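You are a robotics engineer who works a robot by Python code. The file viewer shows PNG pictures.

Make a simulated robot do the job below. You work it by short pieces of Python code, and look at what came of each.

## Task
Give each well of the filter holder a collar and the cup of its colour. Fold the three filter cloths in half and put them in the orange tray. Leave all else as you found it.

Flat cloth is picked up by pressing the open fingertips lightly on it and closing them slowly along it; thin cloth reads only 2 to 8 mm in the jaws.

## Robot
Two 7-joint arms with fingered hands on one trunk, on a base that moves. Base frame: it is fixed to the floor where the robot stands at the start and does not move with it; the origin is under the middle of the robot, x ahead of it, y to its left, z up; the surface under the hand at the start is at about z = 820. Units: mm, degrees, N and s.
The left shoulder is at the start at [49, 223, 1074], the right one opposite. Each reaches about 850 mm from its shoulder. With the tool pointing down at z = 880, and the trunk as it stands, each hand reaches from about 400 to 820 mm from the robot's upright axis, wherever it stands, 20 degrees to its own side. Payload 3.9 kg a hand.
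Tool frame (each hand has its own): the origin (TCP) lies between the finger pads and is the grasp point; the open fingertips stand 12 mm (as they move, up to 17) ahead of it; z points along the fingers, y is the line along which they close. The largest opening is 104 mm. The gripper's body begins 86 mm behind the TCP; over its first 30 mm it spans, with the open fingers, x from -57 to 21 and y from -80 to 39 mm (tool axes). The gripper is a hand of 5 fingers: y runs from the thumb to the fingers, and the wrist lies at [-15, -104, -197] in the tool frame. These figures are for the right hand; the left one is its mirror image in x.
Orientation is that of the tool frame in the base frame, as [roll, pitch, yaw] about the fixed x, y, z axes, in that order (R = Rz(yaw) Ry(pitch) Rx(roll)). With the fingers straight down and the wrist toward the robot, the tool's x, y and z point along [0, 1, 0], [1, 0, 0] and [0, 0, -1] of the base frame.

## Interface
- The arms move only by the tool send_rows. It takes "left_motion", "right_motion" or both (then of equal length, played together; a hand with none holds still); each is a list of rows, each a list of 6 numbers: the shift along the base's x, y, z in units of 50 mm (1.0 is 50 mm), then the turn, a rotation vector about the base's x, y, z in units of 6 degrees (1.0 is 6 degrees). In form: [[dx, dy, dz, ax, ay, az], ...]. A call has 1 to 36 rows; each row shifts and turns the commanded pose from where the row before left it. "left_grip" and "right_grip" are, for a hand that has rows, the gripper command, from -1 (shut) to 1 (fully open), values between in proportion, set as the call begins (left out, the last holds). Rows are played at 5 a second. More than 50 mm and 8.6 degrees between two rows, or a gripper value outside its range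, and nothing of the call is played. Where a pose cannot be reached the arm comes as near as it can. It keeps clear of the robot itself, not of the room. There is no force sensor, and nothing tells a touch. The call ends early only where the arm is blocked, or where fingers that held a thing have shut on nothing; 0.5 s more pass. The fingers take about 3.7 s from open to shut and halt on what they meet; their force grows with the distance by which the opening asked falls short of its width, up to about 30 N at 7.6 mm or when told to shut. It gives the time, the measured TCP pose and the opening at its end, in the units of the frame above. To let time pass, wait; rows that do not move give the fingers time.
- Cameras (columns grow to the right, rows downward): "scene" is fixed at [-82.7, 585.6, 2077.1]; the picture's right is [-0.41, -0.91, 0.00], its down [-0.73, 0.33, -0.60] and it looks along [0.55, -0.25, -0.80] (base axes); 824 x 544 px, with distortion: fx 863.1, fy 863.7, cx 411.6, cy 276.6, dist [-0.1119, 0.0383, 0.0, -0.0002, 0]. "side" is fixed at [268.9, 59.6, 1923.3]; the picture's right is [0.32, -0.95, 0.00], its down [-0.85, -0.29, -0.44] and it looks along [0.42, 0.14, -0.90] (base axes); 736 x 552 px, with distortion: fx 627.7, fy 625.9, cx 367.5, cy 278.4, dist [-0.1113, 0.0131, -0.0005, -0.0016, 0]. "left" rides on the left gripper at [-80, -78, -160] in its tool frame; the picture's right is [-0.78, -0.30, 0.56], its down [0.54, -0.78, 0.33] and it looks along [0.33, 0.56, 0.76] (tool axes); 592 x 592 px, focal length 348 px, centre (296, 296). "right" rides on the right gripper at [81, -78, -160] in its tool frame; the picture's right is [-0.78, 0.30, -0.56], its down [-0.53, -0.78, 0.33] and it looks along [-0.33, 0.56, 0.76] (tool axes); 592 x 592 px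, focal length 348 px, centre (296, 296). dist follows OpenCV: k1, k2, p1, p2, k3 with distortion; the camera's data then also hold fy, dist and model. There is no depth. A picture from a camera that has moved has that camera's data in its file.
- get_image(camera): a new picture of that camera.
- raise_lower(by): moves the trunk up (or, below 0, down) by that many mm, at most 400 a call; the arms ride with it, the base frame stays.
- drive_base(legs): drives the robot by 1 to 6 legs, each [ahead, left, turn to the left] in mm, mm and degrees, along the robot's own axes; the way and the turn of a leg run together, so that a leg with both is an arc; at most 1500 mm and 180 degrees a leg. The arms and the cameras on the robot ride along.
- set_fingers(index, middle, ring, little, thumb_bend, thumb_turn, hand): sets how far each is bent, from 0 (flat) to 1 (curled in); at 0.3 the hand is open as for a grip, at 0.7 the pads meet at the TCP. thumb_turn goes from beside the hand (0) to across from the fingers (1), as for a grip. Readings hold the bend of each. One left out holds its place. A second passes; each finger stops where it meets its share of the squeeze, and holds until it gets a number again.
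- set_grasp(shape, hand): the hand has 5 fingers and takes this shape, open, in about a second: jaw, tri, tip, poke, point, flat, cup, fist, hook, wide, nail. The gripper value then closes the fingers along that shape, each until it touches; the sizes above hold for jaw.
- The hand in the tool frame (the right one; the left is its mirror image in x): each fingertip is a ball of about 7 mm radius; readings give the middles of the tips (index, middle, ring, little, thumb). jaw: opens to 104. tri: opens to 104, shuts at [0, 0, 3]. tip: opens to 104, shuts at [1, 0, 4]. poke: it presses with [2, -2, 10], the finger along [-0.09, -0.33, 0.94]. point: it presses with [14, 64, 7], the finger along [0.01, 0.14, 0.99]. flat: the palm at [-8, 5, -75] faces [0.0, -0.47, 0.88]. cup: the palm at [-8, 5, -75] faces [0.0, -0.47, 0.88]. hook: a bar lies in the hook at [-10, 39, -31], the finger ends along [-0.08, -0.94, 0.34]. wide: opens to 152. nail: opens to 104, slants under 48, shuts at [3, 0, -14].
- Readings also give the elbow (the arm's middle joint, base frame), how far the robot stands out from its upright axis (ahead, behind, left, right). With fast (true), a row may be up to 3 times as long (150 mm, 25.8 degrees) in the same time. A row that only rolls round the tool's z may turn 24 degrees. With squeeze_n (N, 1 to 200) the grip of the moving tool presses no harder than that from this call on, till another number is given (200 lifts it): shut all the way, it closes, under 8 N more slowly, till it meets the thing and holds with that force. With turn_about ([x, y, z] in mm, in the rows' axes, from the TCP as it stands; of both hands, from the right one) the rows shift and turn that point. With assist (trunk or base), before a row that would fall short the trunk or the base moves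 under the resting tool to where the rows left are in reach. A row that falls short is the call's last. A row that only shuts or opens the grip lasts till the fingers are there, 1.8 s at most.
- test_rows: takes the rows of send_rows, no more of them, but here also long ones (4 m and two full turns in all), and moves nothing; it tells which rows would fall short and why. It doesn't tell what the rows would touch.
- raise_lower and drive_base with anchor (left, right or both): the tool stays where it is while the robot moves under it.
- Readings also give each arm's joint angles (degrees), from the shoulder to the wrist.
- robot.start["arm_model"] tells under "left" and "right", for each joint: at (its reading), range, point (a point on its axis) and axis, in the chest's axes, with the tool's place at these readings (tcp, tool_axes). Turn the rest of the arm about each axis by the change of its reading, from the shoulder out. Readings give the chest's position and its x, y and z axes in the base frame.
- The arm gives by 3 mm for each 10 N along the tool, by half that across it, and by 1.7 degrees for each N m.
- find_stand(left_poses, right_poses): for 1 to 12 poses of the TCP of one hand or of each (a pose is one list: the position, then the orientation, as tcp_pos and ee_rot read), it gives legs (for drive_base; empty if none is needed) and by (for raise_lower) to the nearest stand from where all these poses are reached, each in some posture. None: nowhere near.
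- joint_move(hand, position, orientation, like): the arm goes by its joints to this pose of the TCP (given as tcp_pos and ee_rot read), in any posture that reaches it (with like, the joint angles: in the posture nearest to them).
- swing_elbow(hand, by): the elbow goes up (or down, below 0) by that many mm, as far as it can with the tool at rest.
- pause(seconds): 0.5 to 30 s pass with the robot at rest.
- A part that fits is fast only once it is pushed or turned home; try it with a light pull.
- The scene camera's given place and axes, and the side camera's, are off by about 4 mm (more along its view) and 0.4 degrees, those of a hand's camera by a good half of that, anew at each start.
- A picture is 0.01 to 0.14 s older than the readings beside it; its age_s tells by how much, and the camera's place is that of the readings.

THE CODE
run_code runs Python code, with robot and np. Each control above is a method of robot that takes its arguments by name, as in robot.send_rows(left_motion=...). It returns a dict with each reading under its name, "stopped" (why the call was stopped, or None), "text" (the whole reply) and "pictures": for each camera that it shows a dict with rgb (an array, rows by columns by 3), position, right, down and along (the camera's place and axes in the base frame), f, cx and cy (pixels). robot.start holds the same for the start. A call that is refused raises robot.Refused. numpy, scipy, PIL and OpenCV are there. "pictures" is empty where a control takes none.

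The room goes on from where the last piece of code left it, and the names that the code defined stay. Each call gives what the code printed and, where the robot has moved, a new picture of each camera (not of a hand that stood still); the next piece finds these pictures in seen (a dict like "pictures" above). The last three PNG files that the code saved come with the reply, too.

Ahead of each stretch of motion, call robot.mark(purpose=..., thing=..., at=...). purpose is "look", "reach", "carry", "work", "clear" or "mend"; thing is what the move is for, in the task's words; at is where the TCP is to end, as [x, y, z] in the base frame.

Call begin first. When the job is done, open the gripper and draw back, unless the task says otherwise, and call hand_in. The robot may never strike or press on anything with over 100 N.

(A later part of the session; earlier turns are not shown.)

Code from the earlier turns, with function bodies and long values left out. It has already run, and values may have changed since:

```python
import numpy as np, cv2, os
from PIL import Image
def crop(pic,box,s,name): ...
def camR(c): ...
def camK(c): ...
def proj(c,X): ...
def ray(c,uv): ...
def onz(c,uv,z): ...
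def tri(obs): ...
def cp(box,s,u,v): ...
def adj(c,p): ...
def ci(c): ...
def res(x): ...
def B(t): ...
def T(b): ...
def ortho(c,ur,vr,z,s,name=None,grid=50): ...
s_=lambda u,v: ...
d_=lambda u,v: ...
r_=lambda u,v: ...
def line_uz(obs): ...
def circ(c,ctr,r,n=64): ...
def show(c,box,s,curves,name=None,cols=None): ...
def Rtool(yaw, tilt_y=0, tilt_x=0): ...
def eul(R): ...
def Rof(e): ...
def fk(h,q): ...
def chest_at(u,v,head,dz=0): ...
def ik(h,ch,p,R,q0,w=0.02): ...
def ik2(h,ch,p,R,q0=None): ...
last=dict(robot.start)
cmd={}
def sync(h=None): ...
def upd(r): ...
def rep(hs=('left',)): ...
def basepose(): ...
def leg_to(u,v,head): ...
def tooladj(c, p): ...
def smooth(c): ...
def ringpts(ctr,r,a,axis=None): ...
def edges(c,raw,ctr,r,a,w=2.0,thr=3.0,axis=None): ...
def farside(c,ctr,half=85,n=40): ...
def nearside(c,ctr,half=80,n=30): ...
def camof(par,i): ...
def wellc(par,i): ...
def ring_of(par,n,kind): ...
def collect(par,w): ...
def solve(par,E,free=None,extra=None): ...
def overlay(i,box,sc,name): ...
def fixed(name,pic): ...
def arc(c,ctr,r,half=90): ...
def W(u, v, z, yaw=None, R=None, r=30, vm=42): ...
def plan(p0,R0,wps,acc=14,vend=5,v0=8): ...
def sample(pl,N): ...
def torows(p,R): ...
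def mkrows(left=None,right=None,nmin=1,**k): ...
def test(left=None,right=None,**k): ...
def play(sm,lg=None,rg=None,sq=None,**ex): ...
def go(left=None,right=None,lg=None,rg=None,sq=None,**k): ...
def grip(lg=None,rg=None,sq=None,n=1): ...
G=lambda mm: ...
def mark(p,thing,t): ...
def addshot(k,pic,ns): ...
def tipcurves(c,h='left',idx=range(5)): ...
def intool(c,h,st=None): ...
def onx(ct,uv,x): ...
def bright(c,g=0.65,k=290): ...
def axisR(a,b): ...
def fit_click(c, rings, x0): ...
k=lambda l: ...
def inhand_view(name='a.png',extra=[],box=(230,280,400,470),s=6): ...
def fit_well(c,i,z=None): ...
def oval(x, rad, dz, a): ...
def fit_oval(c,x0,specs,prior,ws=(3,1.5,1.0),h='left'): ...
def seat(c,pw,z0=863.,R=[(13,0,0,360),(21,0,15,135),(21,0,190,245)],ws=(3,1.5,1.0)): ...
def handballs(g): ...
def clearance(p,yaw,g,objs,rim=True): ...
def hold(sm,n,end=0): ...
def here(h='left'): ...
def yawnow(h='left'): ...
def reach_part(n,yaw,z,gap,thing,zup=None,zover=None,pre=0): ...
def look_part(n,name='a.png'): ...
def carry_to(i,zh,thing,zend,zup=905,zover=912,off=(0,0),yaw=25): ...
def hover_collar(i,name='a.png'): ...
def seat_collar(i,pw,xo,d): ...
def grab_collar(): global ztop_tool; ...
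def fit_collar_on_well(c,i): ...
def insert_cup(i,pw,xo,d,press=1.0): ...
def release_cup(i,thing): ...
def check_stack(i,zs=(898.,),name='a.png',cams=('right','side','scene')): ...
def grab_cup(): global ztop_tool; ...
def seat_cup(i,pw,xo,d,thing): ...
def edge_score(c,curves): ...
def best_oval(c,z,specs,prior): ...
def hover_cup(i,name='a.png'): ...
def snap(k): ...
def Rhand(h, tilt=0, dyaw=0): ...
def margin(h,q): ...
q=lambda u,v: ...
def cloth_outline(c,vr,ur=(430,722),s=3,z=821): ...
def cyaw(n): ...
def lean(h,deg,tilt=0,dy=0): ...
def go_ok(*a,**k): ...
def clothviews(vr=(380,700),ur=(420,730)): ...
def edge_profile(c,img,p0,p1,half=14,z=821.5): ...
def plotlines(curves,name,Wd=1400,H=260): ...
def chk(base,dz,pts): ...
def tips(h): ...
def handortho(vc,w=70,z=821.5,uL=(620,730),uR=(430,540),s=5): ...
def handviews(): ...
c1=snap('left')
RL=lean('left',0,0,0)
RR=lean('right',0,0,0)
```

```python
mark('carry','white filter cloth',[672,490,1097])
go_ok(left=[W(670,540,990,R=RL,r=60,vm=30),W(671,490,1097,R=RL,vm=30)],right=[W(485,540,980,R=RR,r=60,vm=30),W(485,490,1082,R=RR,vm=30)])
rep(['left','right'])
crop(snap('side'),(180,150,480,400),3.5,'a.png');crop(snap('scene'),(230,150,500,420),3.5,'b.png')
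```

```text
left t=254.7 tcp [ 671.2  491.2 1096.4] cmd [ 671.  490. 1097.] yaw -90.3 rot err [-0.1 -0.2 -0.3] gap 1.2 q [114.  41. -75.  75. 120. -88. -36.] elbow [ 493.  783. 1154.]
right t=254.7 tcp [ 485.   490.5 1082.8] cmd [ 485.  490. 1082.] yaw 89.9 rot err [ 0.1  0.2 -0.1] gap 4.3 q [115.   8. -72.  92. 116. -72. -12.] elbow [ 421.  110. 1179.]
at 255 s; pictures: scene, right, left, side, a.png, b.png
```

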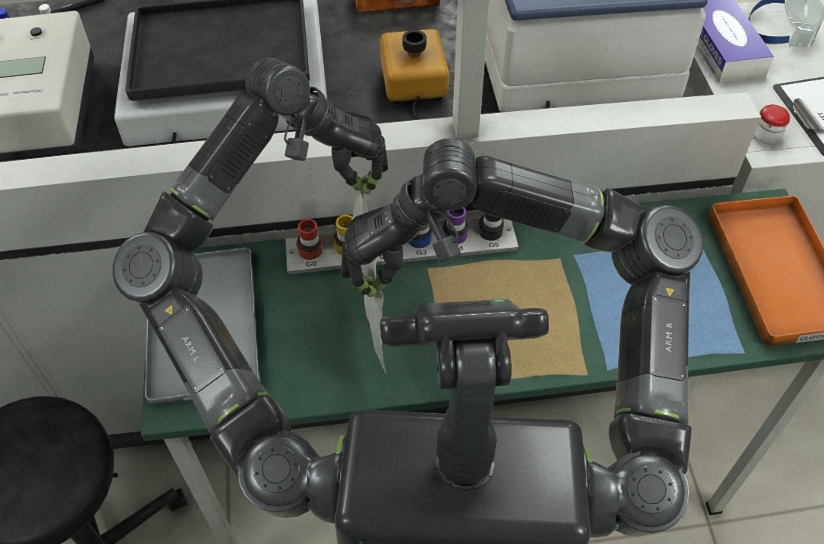

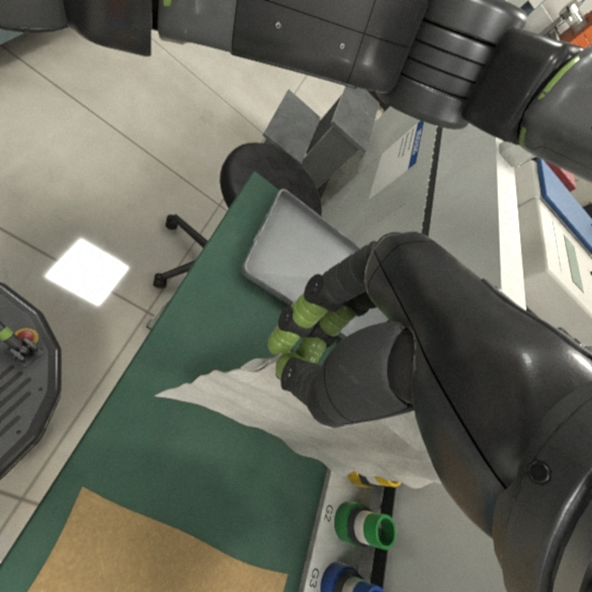

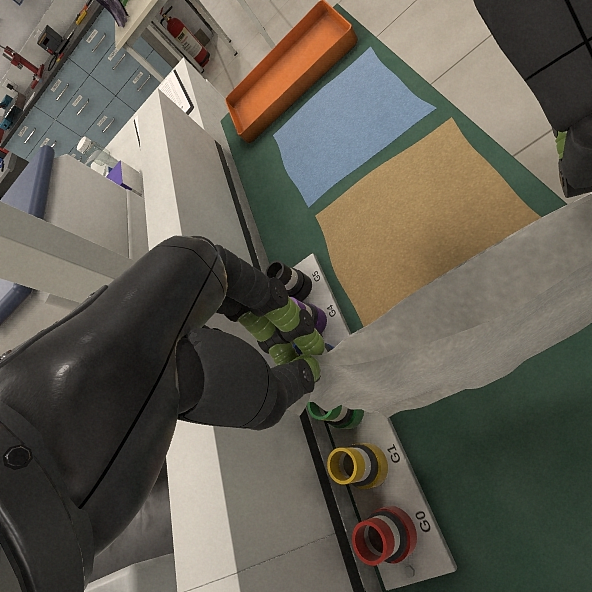

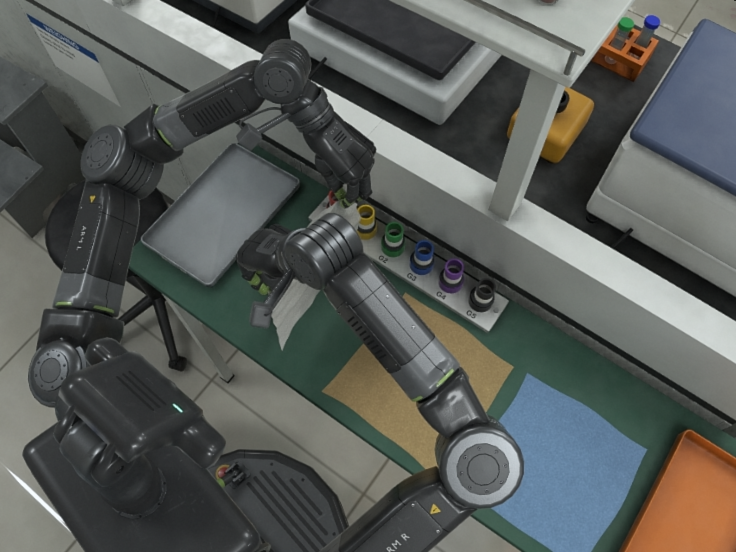

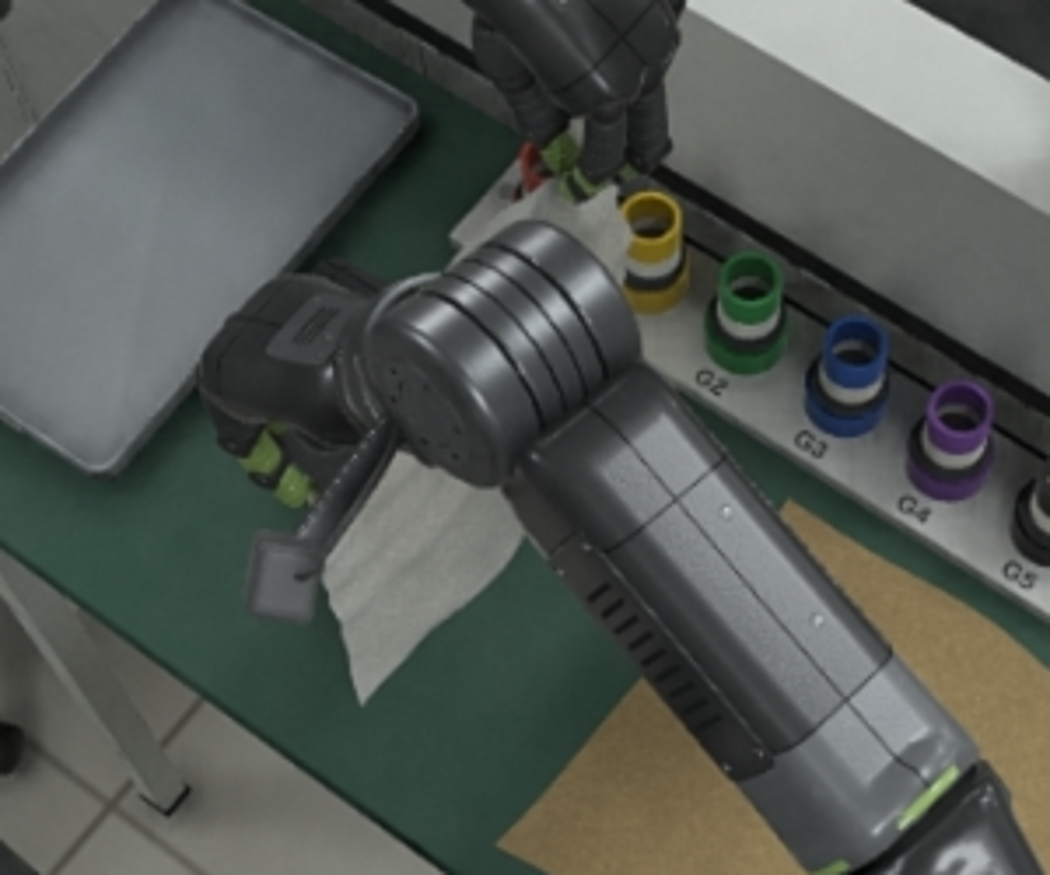

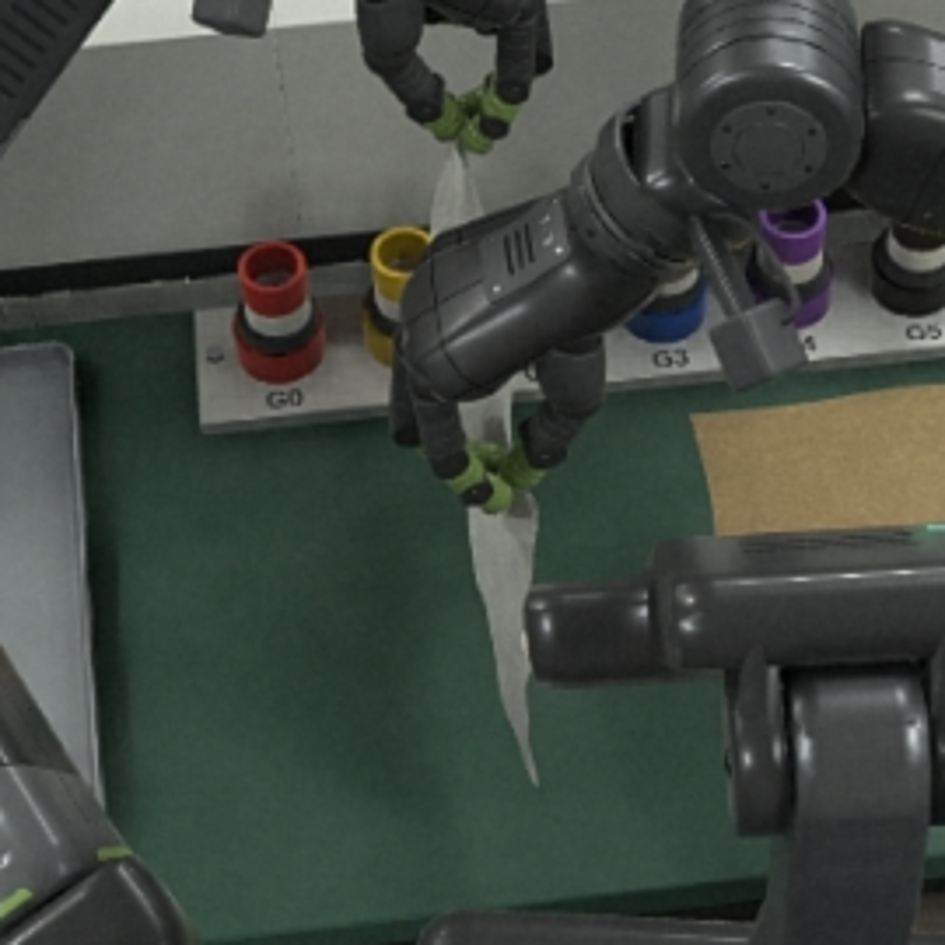

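```python
cs=snap('side');cc=snap('scene');cr=snap('right');cl=snap('left')
X,e=tri([(cc,np.array([230+538/3.5-.5,150+788/3.5-.5])),(cs,np.array([180+362/3.5-.5,150+708/3.5-.5])),(cr,np.array([154.5,396.]))]);print(T(X),e)
def onv(c,uv,v):
    r=ray(c,np.array(uv,float))[0];p=T(c['position']);d=T(c['position']+r)-p;return p+d*(v-p[1])/d[1]
for uv in [(155,396),(225,416),(280,440),(322,463),(345,475),(400,483)]: print(uv,onv(cr,uv,488))
crop(bright(cr,0.8,270),(130,320,470,520),4,'a.png');crop(bright(cl,0.8,270),(260,160,592,460),3.5,'b.png');crop(bright(cl,0.8,270),(100,0,592,260),2.6,'c.png')
```

```text
[462.8 483.7 860.2] [ 1.7  1.2 -0.1 -1.3  0.4 -0.3]
(155, 396) [466.7 488.  836.6]
(225, 416) [528. 488. 896.]
(280, 440) [589.7 488.  908.5]
(322, 463) [654.6 488.  899.9]
(345, 475) [692.2 488.  897.3]
(400, 483) [702.2 488.  970.3]
at 257 s; pictures: a.png, b.png, c.png
```

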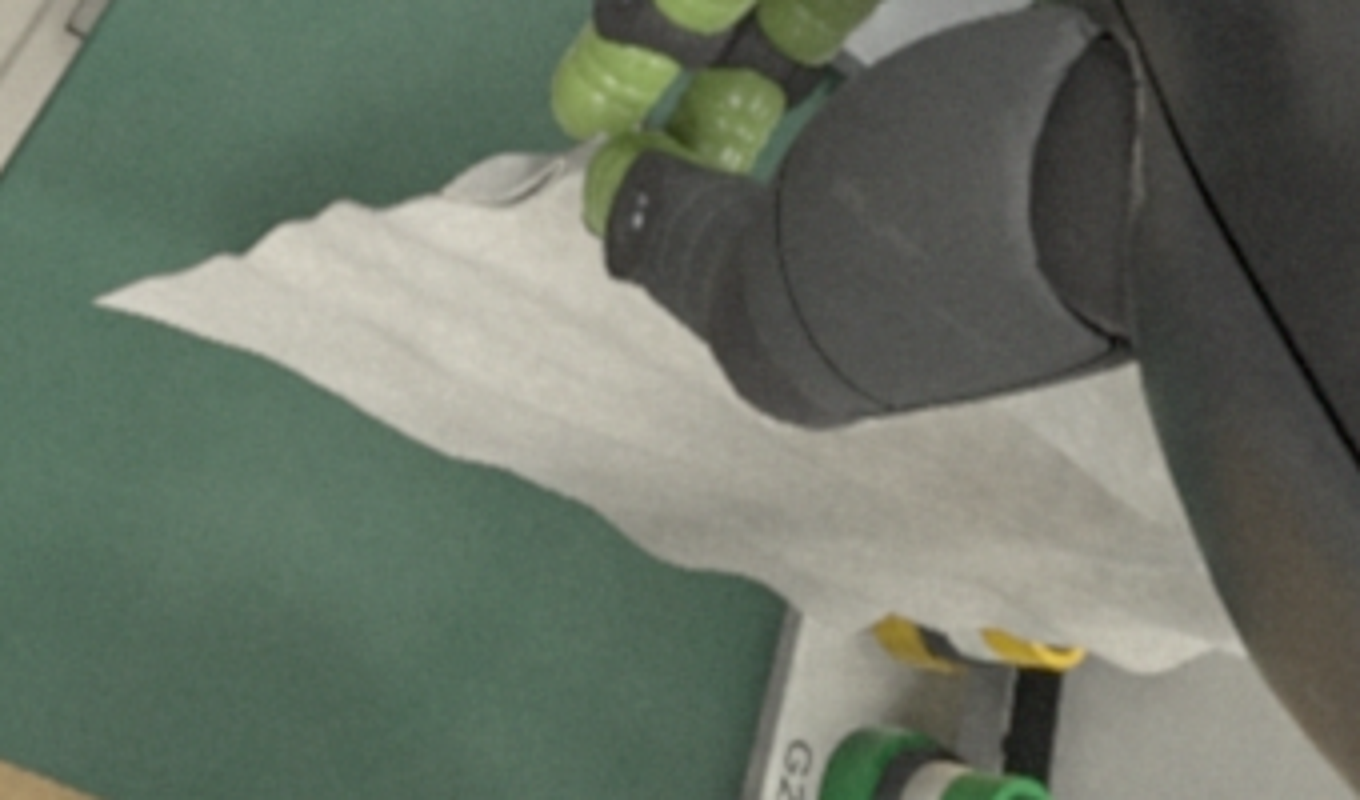

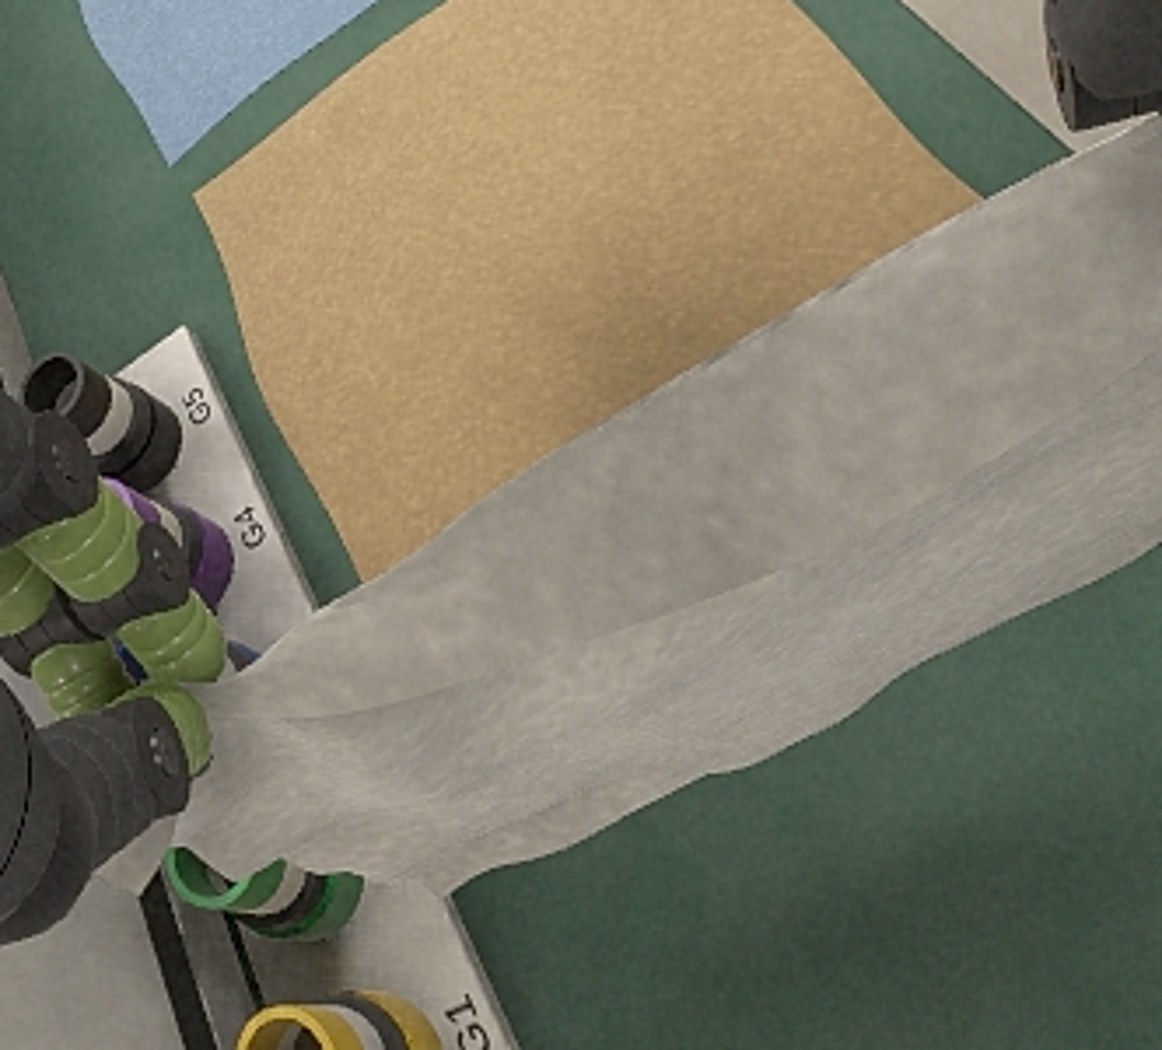

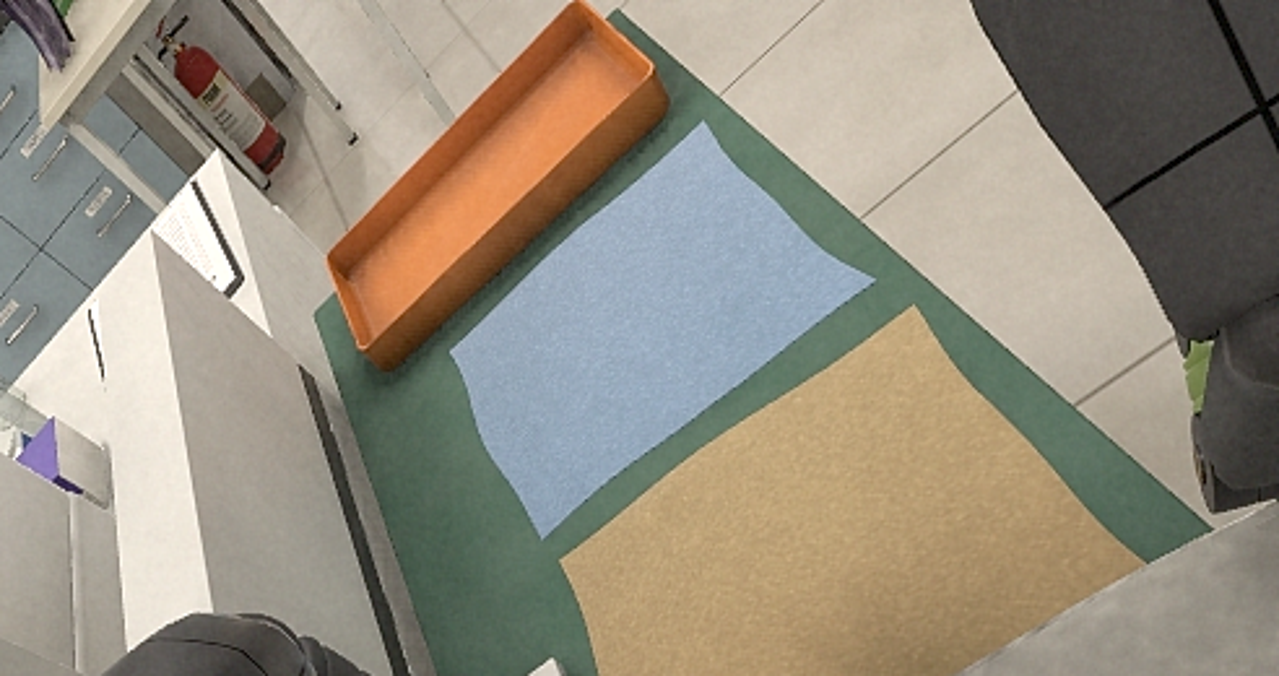

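```python
mark('carry','white filter cloth',[672,-103,1097])
b=basepose()
upd(robot.drive_base(legs=[leg_to(120,-165,b[2])]));sync()
print(basepose(),last['stopped']);rep(['left','right'])
crop(snap('side'),(436,300,736,552),3.5,'a.png');crop(snap('scene'),(560,100,824,400),3.5,'b.png')
```

```text
[ 119.7 -161.7  -10.6] None
left t=260.3 tcp [ 671.9  -85.9 1096.4] cmd [ 671.9  -85.9 1096.4] yaw -89.5 rot err [0. 0. 0.] gap 1.2 q [114.  41. -75.  76. 120. -88. -36.] elbow [ 489.  202. 1154.]
right t=260.3 tcp [ 485.9  -88.7 1081.9] cmd [ 485.9  -88.7 1081.9] yaw 90.7 rot err [0. 0. 0.] gap 4.3 q [115.   8. -72.  92. 116. -72. -12.] elbow [ 428. -472. 1179.]
at 261 s; pictures: scene, right, left, side, a.png, b.png
```

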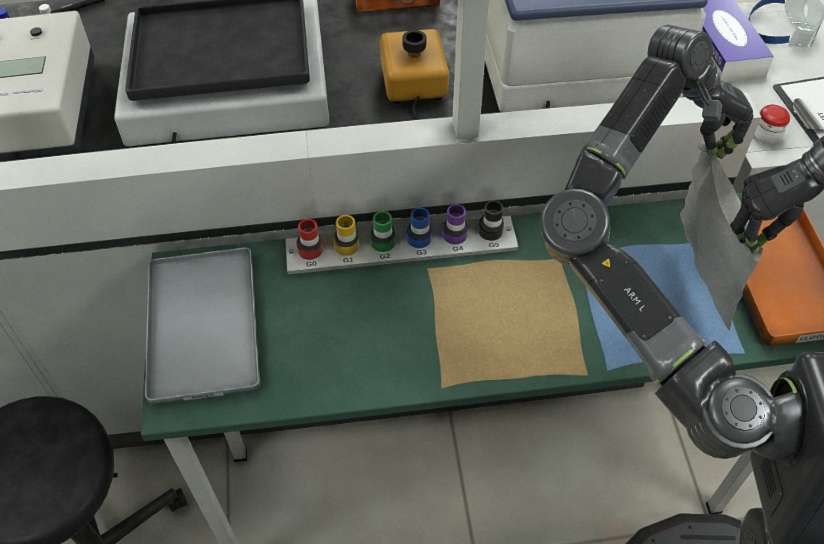

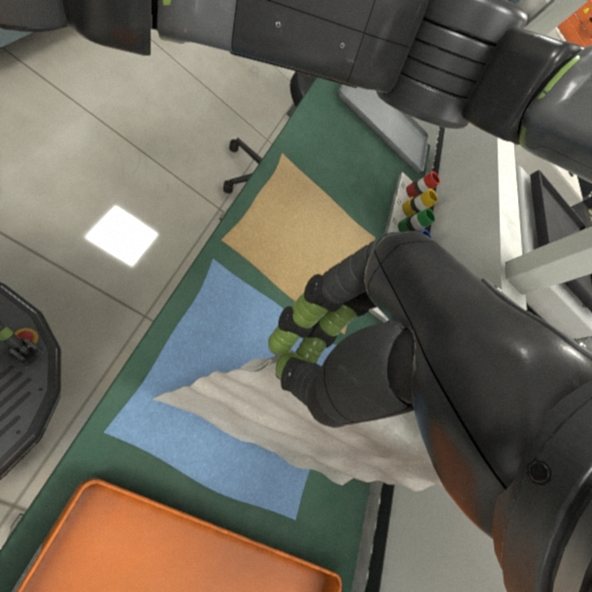

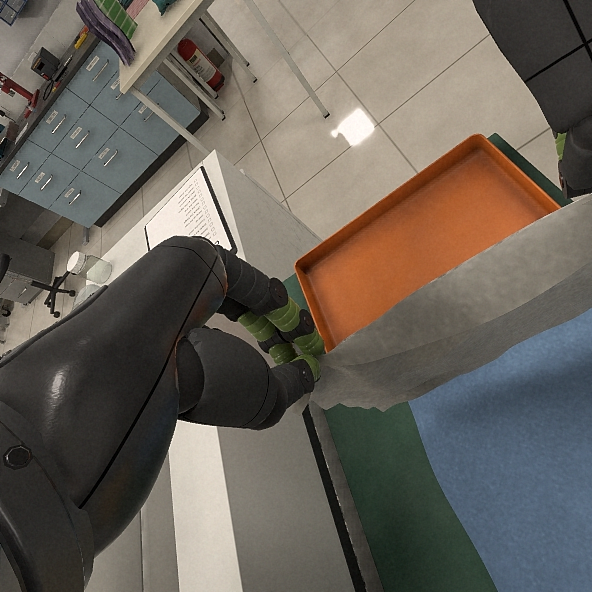

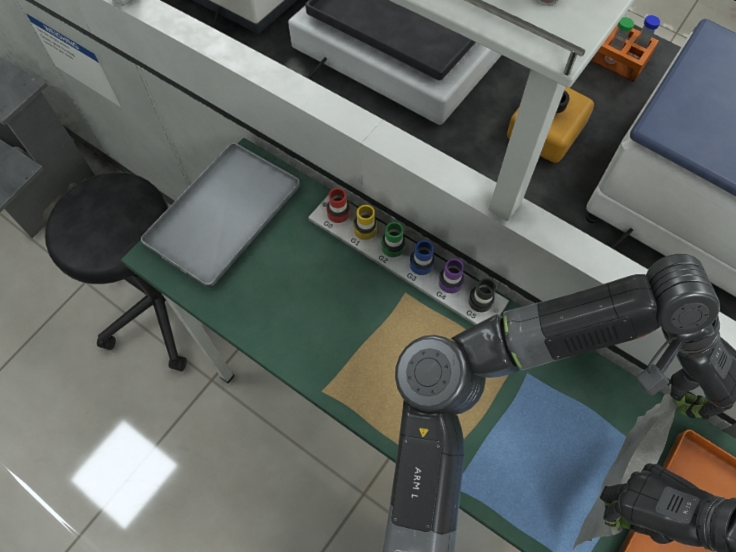

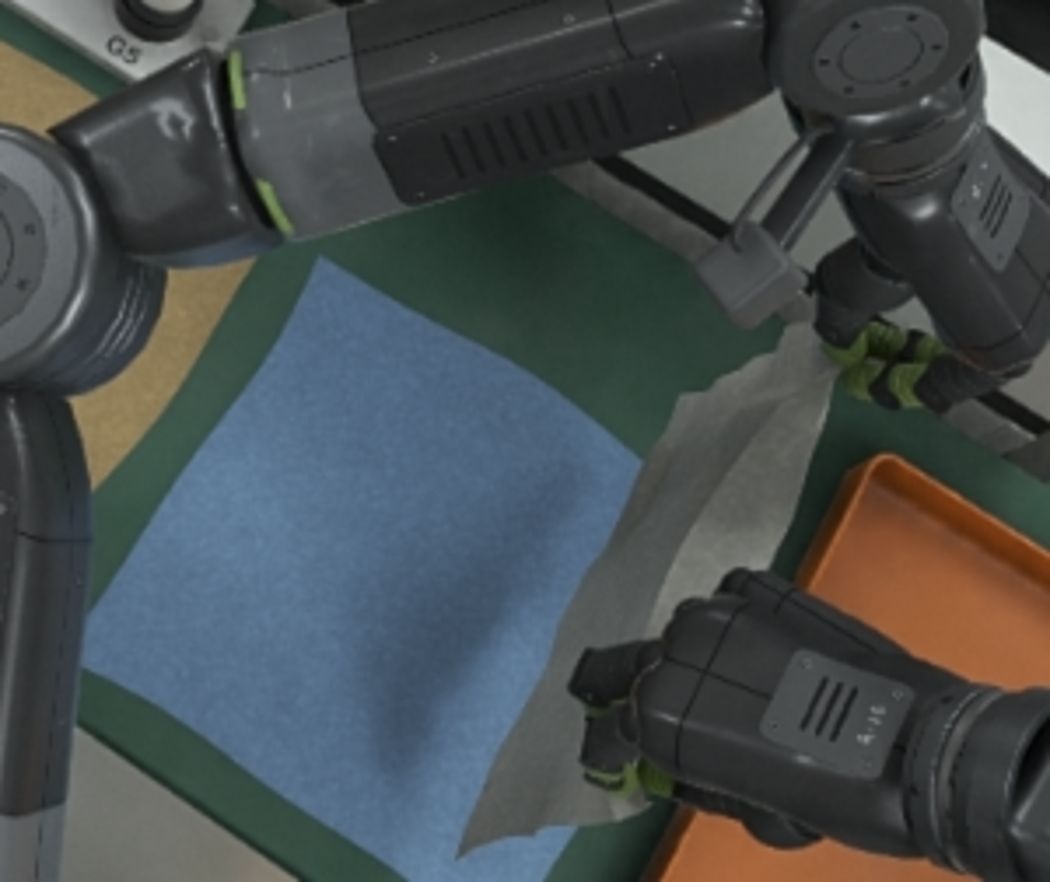

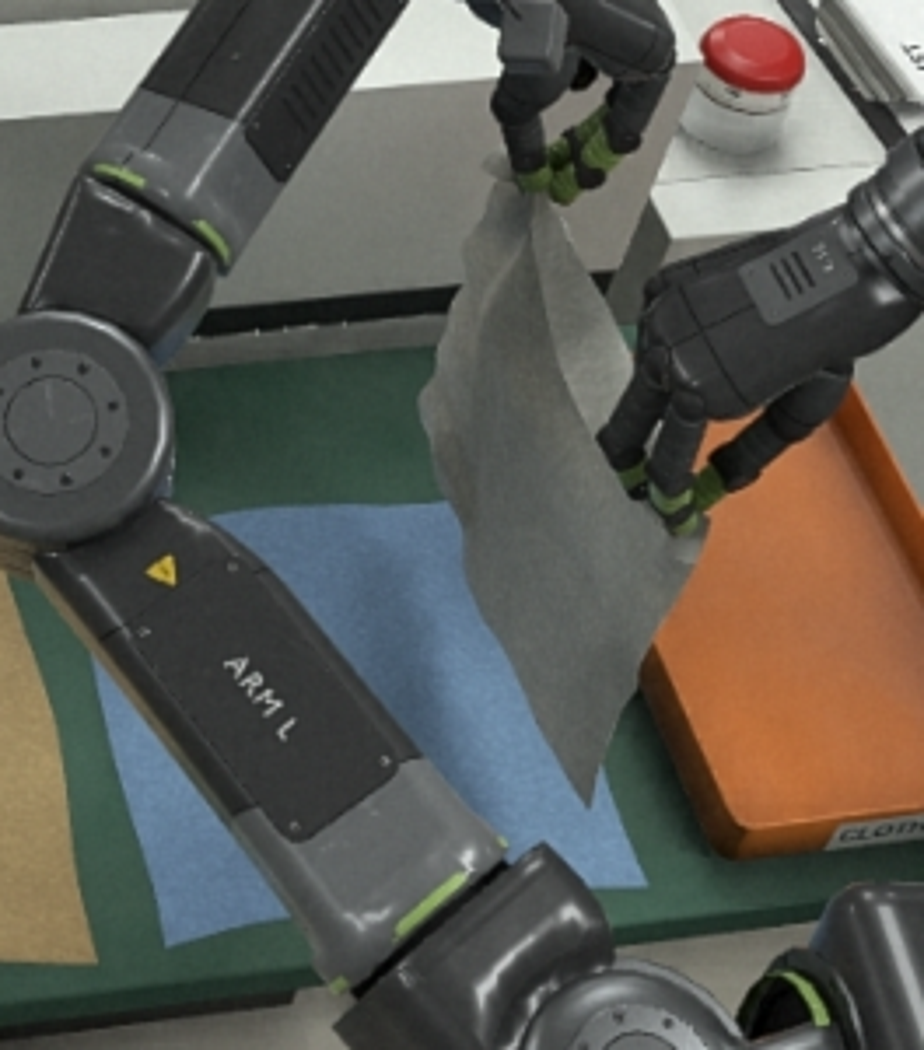

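```python
cs=snap('side');cc=snap('scene');cr=snap('right');cl=snap('left')
X,e=tri([(cc,np.array([560+592/3.5-.5,100+810/3.5-.5])),(cs,np.array([436+455/3.5-.5,300+862/3.5-.5])),(cr,np.array([153,399.]))]);print(T(X),e)
print([onv(cc,[560+x/3.5,100+y/3.5],-85) for x,y in [(420,400),(438,480),(465,570),(530,690),(592,810)]])
print([onv(cl,uv,-85) for uv in [(383,410),(410,401),(470,370),(590,310)]])
def trayortho(z=850,cams=('left','right'),name='c.png',s=2.8,ur=(430,780),vr=(-390,-150)):
    ims=[]
    for k in cams:
        c=snap(k);im=ortho(dict(c,rgb=bright(c,0.85,260)),ur,vr,z,s)
        cv2.rectangle(im,(int((vr[1]+185.5)*s),int((ur[1]-757)*s)),(int((vr[1]+358.5)*s),int((ur[1]-454)*s)),(0,255,255),1)
        ims.append(im)
    Image.fromarray(np.hstack(ims)).save(name)
trayortho(cams=('left','right','scene'),s=2.2)
```

```text
[ 463.5 -100.5  862.6] [-2.6  2.   4.7  1.7  0.6 -1.3]
[array([698.1, -85. , 904.4]), array([656.9, -85. , 888.6]), array([605.9, -85. , 878.1]), array([519.4, -85. , 892.9]), array([441.1, -85. , 904.2])]
[array([695.8, -85. , 918.2]), array([671.8, -85. , 903.5]), array([608.8, -85. , 912.9]), array([510.2, -85. , 921.8])]
Traceback (most recent call last):
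  File "code100", line 12, in <module>
    trayortho(cams=('left','right','scene'),s=2.2)
    ~~~~~~~~~^^^^^^^^^^^^^^^^^^^^^^^^^^^^^^^^^^^^^
  File "code100", line 8, in trayortho
    c=snap(k);im=ortho(dict(c,rgb=bright(c,0.85,260)),ur,vr,z,s)
                 ~~~~~^^^^^^^^^^^^^^^^^^^^^^^^^^^^^^^^^^^^^^^^^^
  File "code6", line 14, in ortho
    im=cv2.remap(np.ascontiguousarray(c['rgb']),p[...,0],p[...,1],cv2.INTER_CUBIC)
cv2.error: OpenCV(4.12.0) :-1: error: (-5:Bad argument) in function 'remap'
> Overload resolution failed:
>  - src data type = object is not supported
>  - Expected Ptr<cv::UMat> for argument 'src'
at 263 s; pictures: none, as the robot has not moved
```

```python
def trayortho(z=850,cams=('left','right'),name='c.png',s=2.8,ur=(430,780),vr=(-390,-150),grid=50):
    ims=[]
    for k in cams:
        c=snap(k);im=ortho(bright(c,0.85,260),ur,vr,z,s,grid=grid)
        cv2.rectangle(im,(int((vr[1]+185.5)*s),int((ur[1]-757)*s)),(int((vr[1]+358.5)*s),int((ur[1]-454)*s)),(0,255,255),1)
        ims.append(im)
    Image.fromarray(np.hstack(ims)).save(name)
trayortho(cams=('left','right','scene'),s=2.2)
```

```text
at 263 s; pictures: c.png
```

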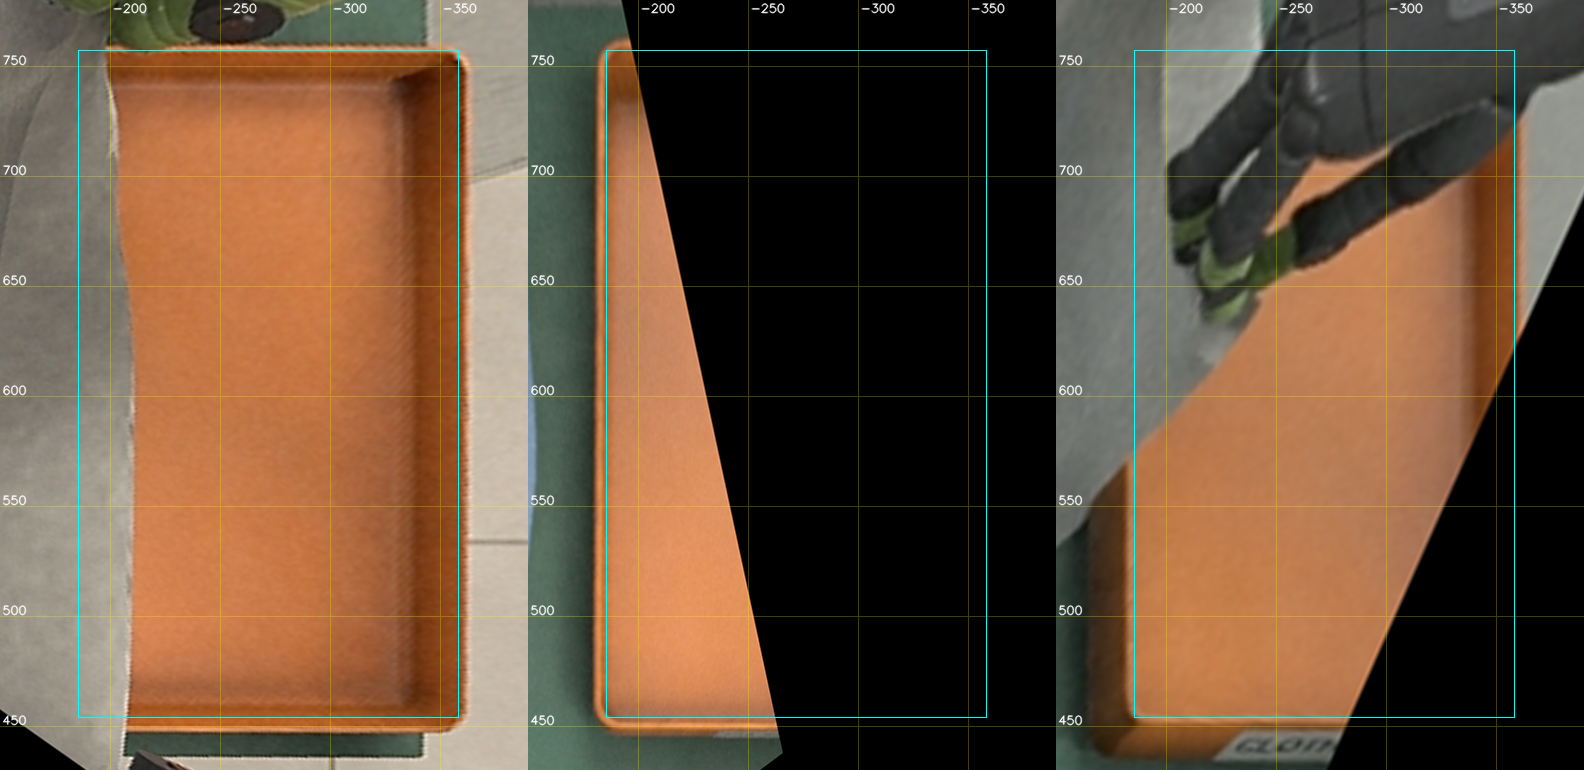

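```python
RL=lean('left',0,0,0); RR=lean('right',0,0,0)
mark('carry','white filter cloth',[695,-208,1066])
go_ok(left=[W(695,-200,1096,R=RL,r=18,vm=17),W(695,-208,1066,R=RL,vm=10)],right=[W(508,-200,1084,R=RR,r=18,vm=17),W(508,-208,1054,R=RR,vm=10)],v0=4,acc=6)
rep(['left','right'])
cs=snap('side');cc=snap('scene');cr=snap('right');cl=snap('left')
crop(bright(cr,0.8,270),(100,300,470,540),3.6,'a.png');crop(bright(cl,0.8,270),(260,160,592,480),3.5,'b.png');crop(cc,(640,100,824,400),3.5,'c.png')
```

```text
left t=266.0 tcp [ 695.  -209.7 1066. ] cmd [ 695. -208. 1066.] yaw -90.0 rot err [-0.  -0.1 -0. ] gap 1.2 q [112.  24. -78.  64. 116. -81. -34.] elbow [ 522.  108. 1153.]
right t=266.0 tcp [ 508.4 -209.2 1054.4] cmd [ 508. -208. 1054.] yaw 90.2 rot err [0.2 0.  0.2] gap 4.3 q [108.  25. -70.  99. 118. -77. -21.] elbow [ 397. -564. 1136.]
at 266 s; pictures: scene, right, left, side, a.png, b.png, c.png
```

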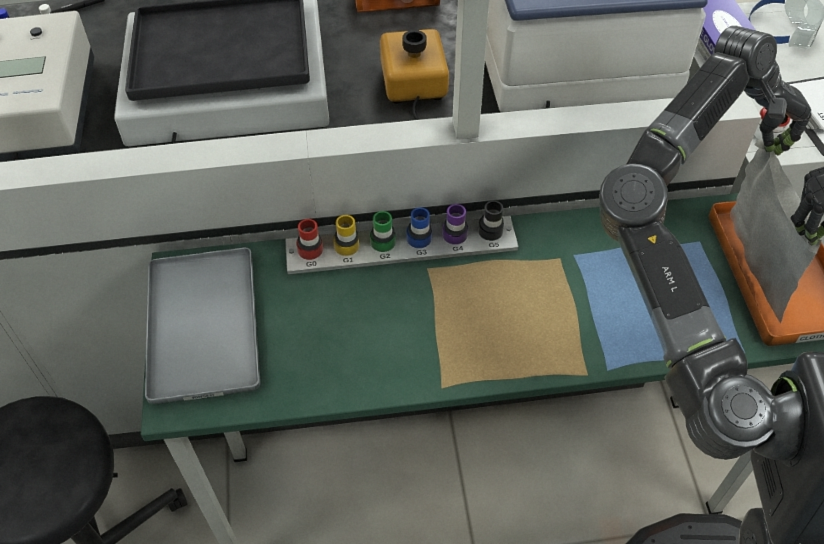

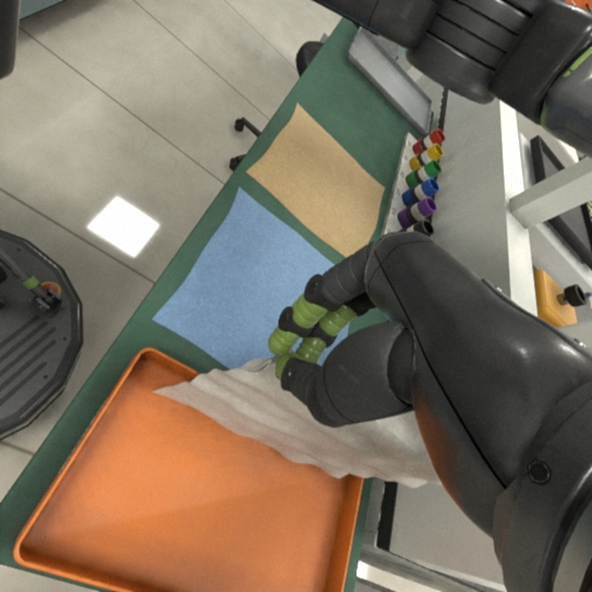

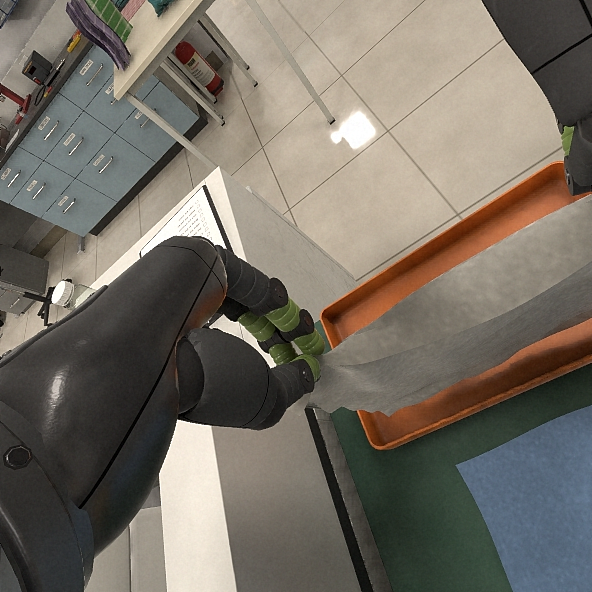

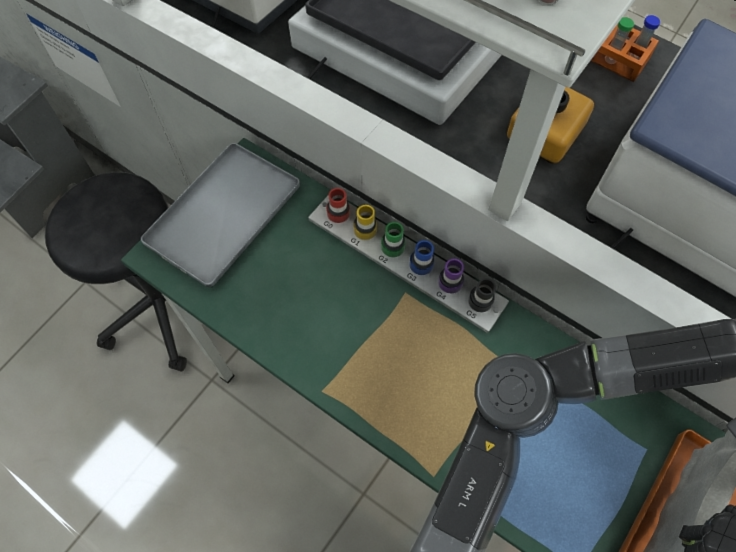

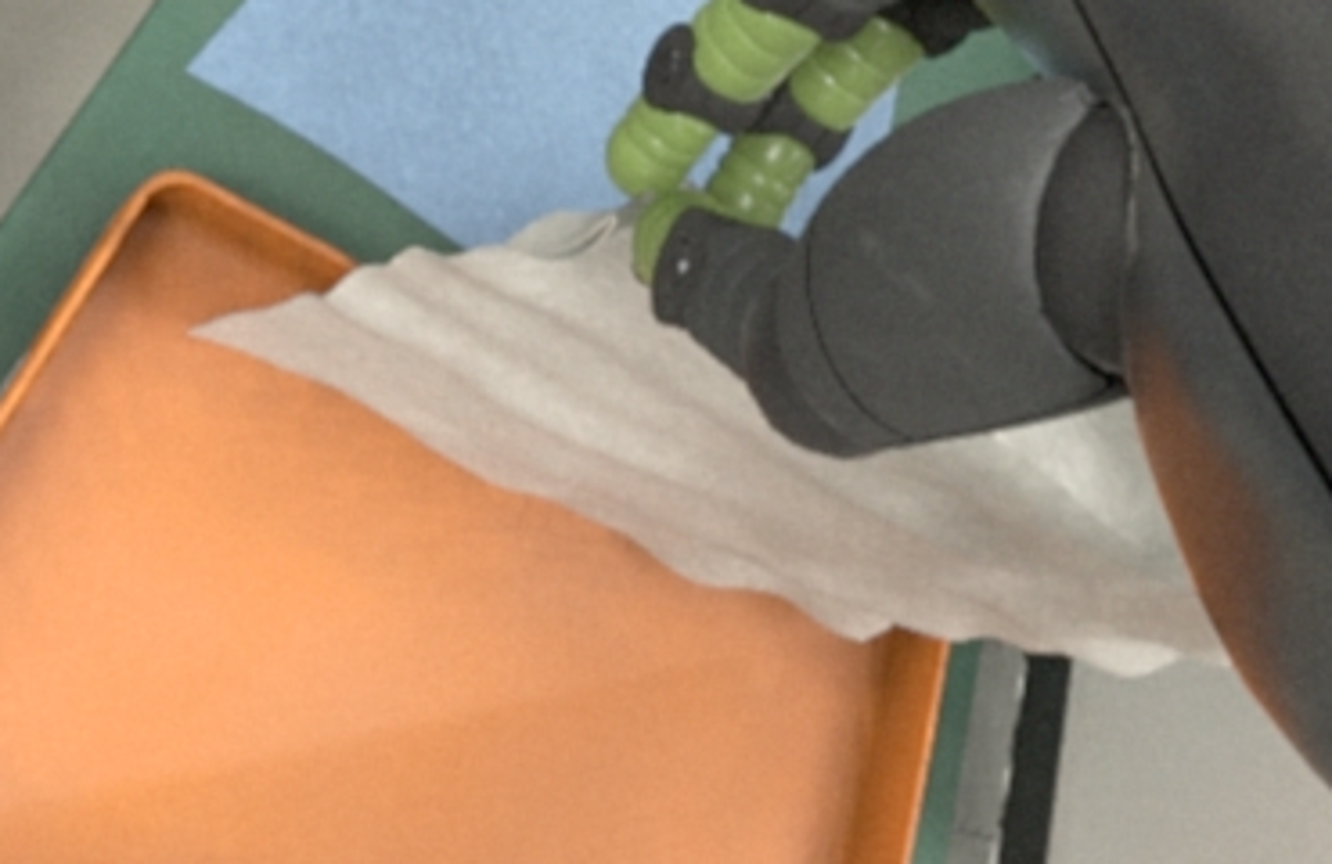

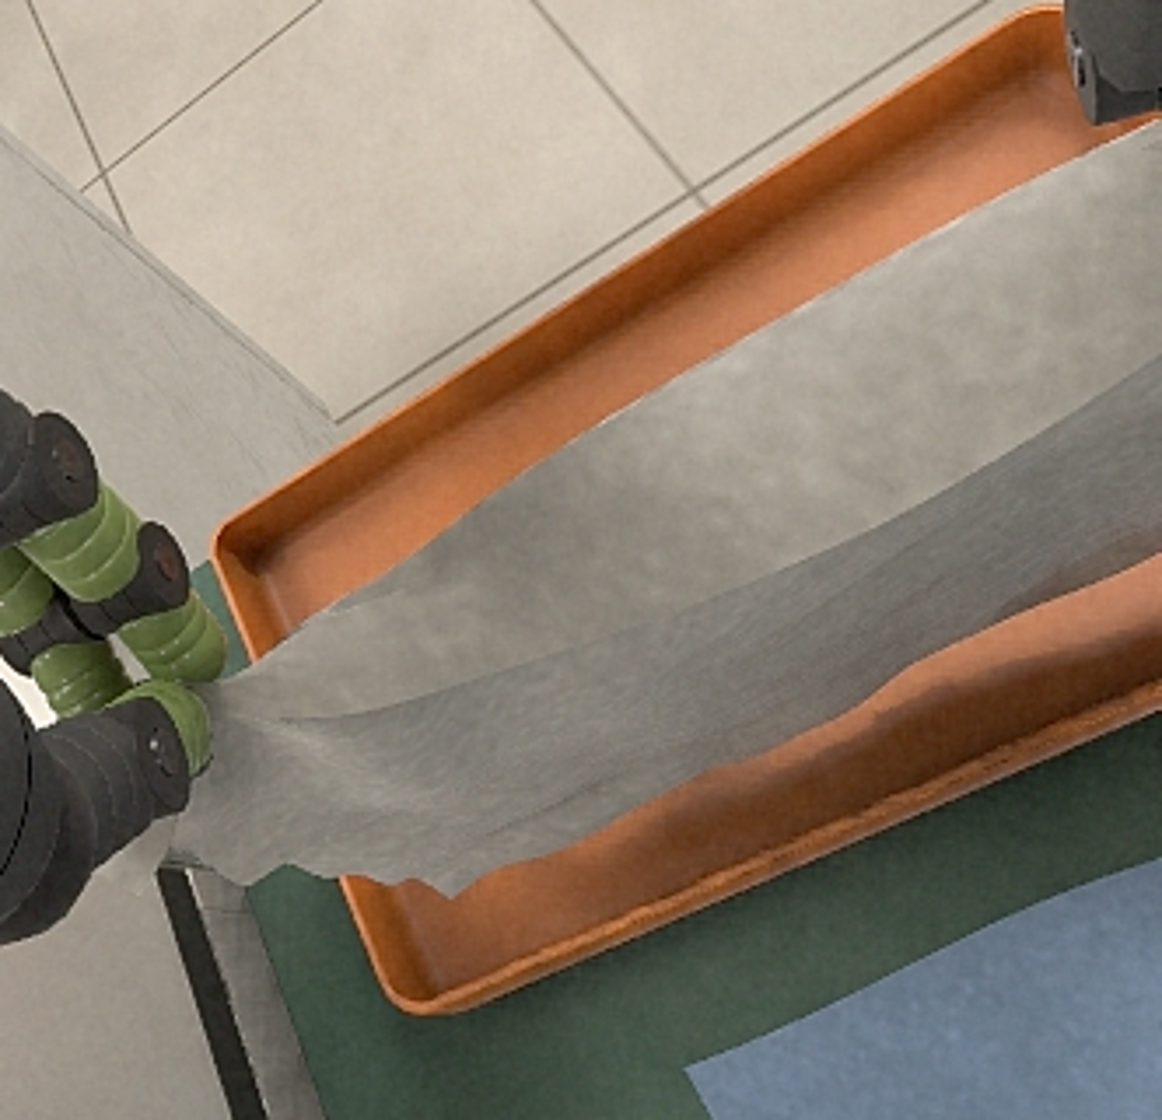

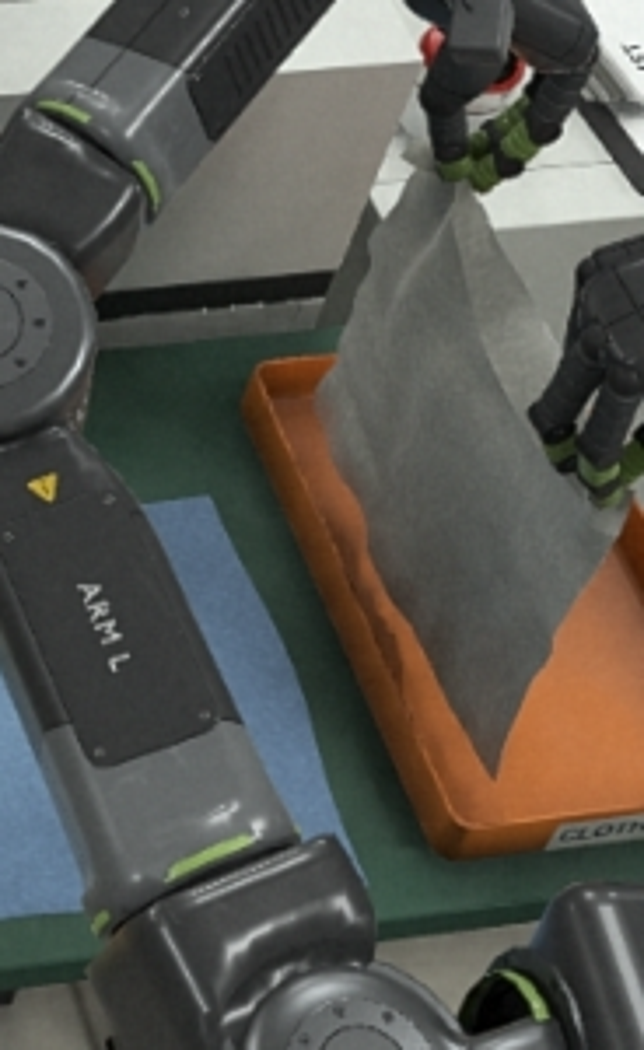

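```python
X,e=tri([(cc,np.array([640+495/3.5-.5,100+781/3.5-.5])),(cr,np.array([100+186/3.6-.5,300+333/3.6-.5]))]);print(T(X),e)
X,e=tri([(cl,np.array([260+452/3.5-.5,160+899/3.5-.5])),(cr,np.array([100+863/3.6-.5,300+642/3.6-.5])),(cc,np.array([640+316/3.5-.5,100+398/3.5-.5]))]);print(T(X),e)
```

```text
[ 480.1 -216.3  843.8] [0.4 0.5 0.3 0. ]
[ 729.7 -209.4  845.7] [-1.  -1.4  1.3 -0.8 -1.2  2.5]
at 266 s; pictures: none, as the robot has not moved
```

```python
mark('work','white filter cloth',[695,-336,919])
go_ok(left=[W(695,-207,1052,R=RL,r=8,vm=10),W(695,-336,919,R=RL,vm=18)],right=[W(508,-206,1042,R=RR,r=8,vm=10),W(508,-336,909,R=RR,vm=18)],v0=4,acc=6)
rep(['left','right'])
trayortho(z=824.5,cams=('left','right','scene'),s=2.2)
crop(snap('scene'),(640,100,824,400),3.5,'a.png')
```

```text
left t=270.0 tcp [ 694.8 -337.9  918.8] cmd [ 695. -336.  919.] yaw -90.0 rot err [ 0.  -0.2  0. ] gap 1.2 q [ 99.   8. -83.  57. 107. -65. -34.] elbow [ 536.   15. 1084.]
right t=270.0 tcp [ 507.5 -337.2  908.8] cmd [ 508. -336.  909.] yaw 90.2 rot err [0.2 0.  0.2] gap 4.3 q [ 91.  48. -75. 109. 113. -72. -41.] elbow [ 316. -656. 1051.]
at 270 s; pictures: scene, right, left, side, c.png, a.png
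```

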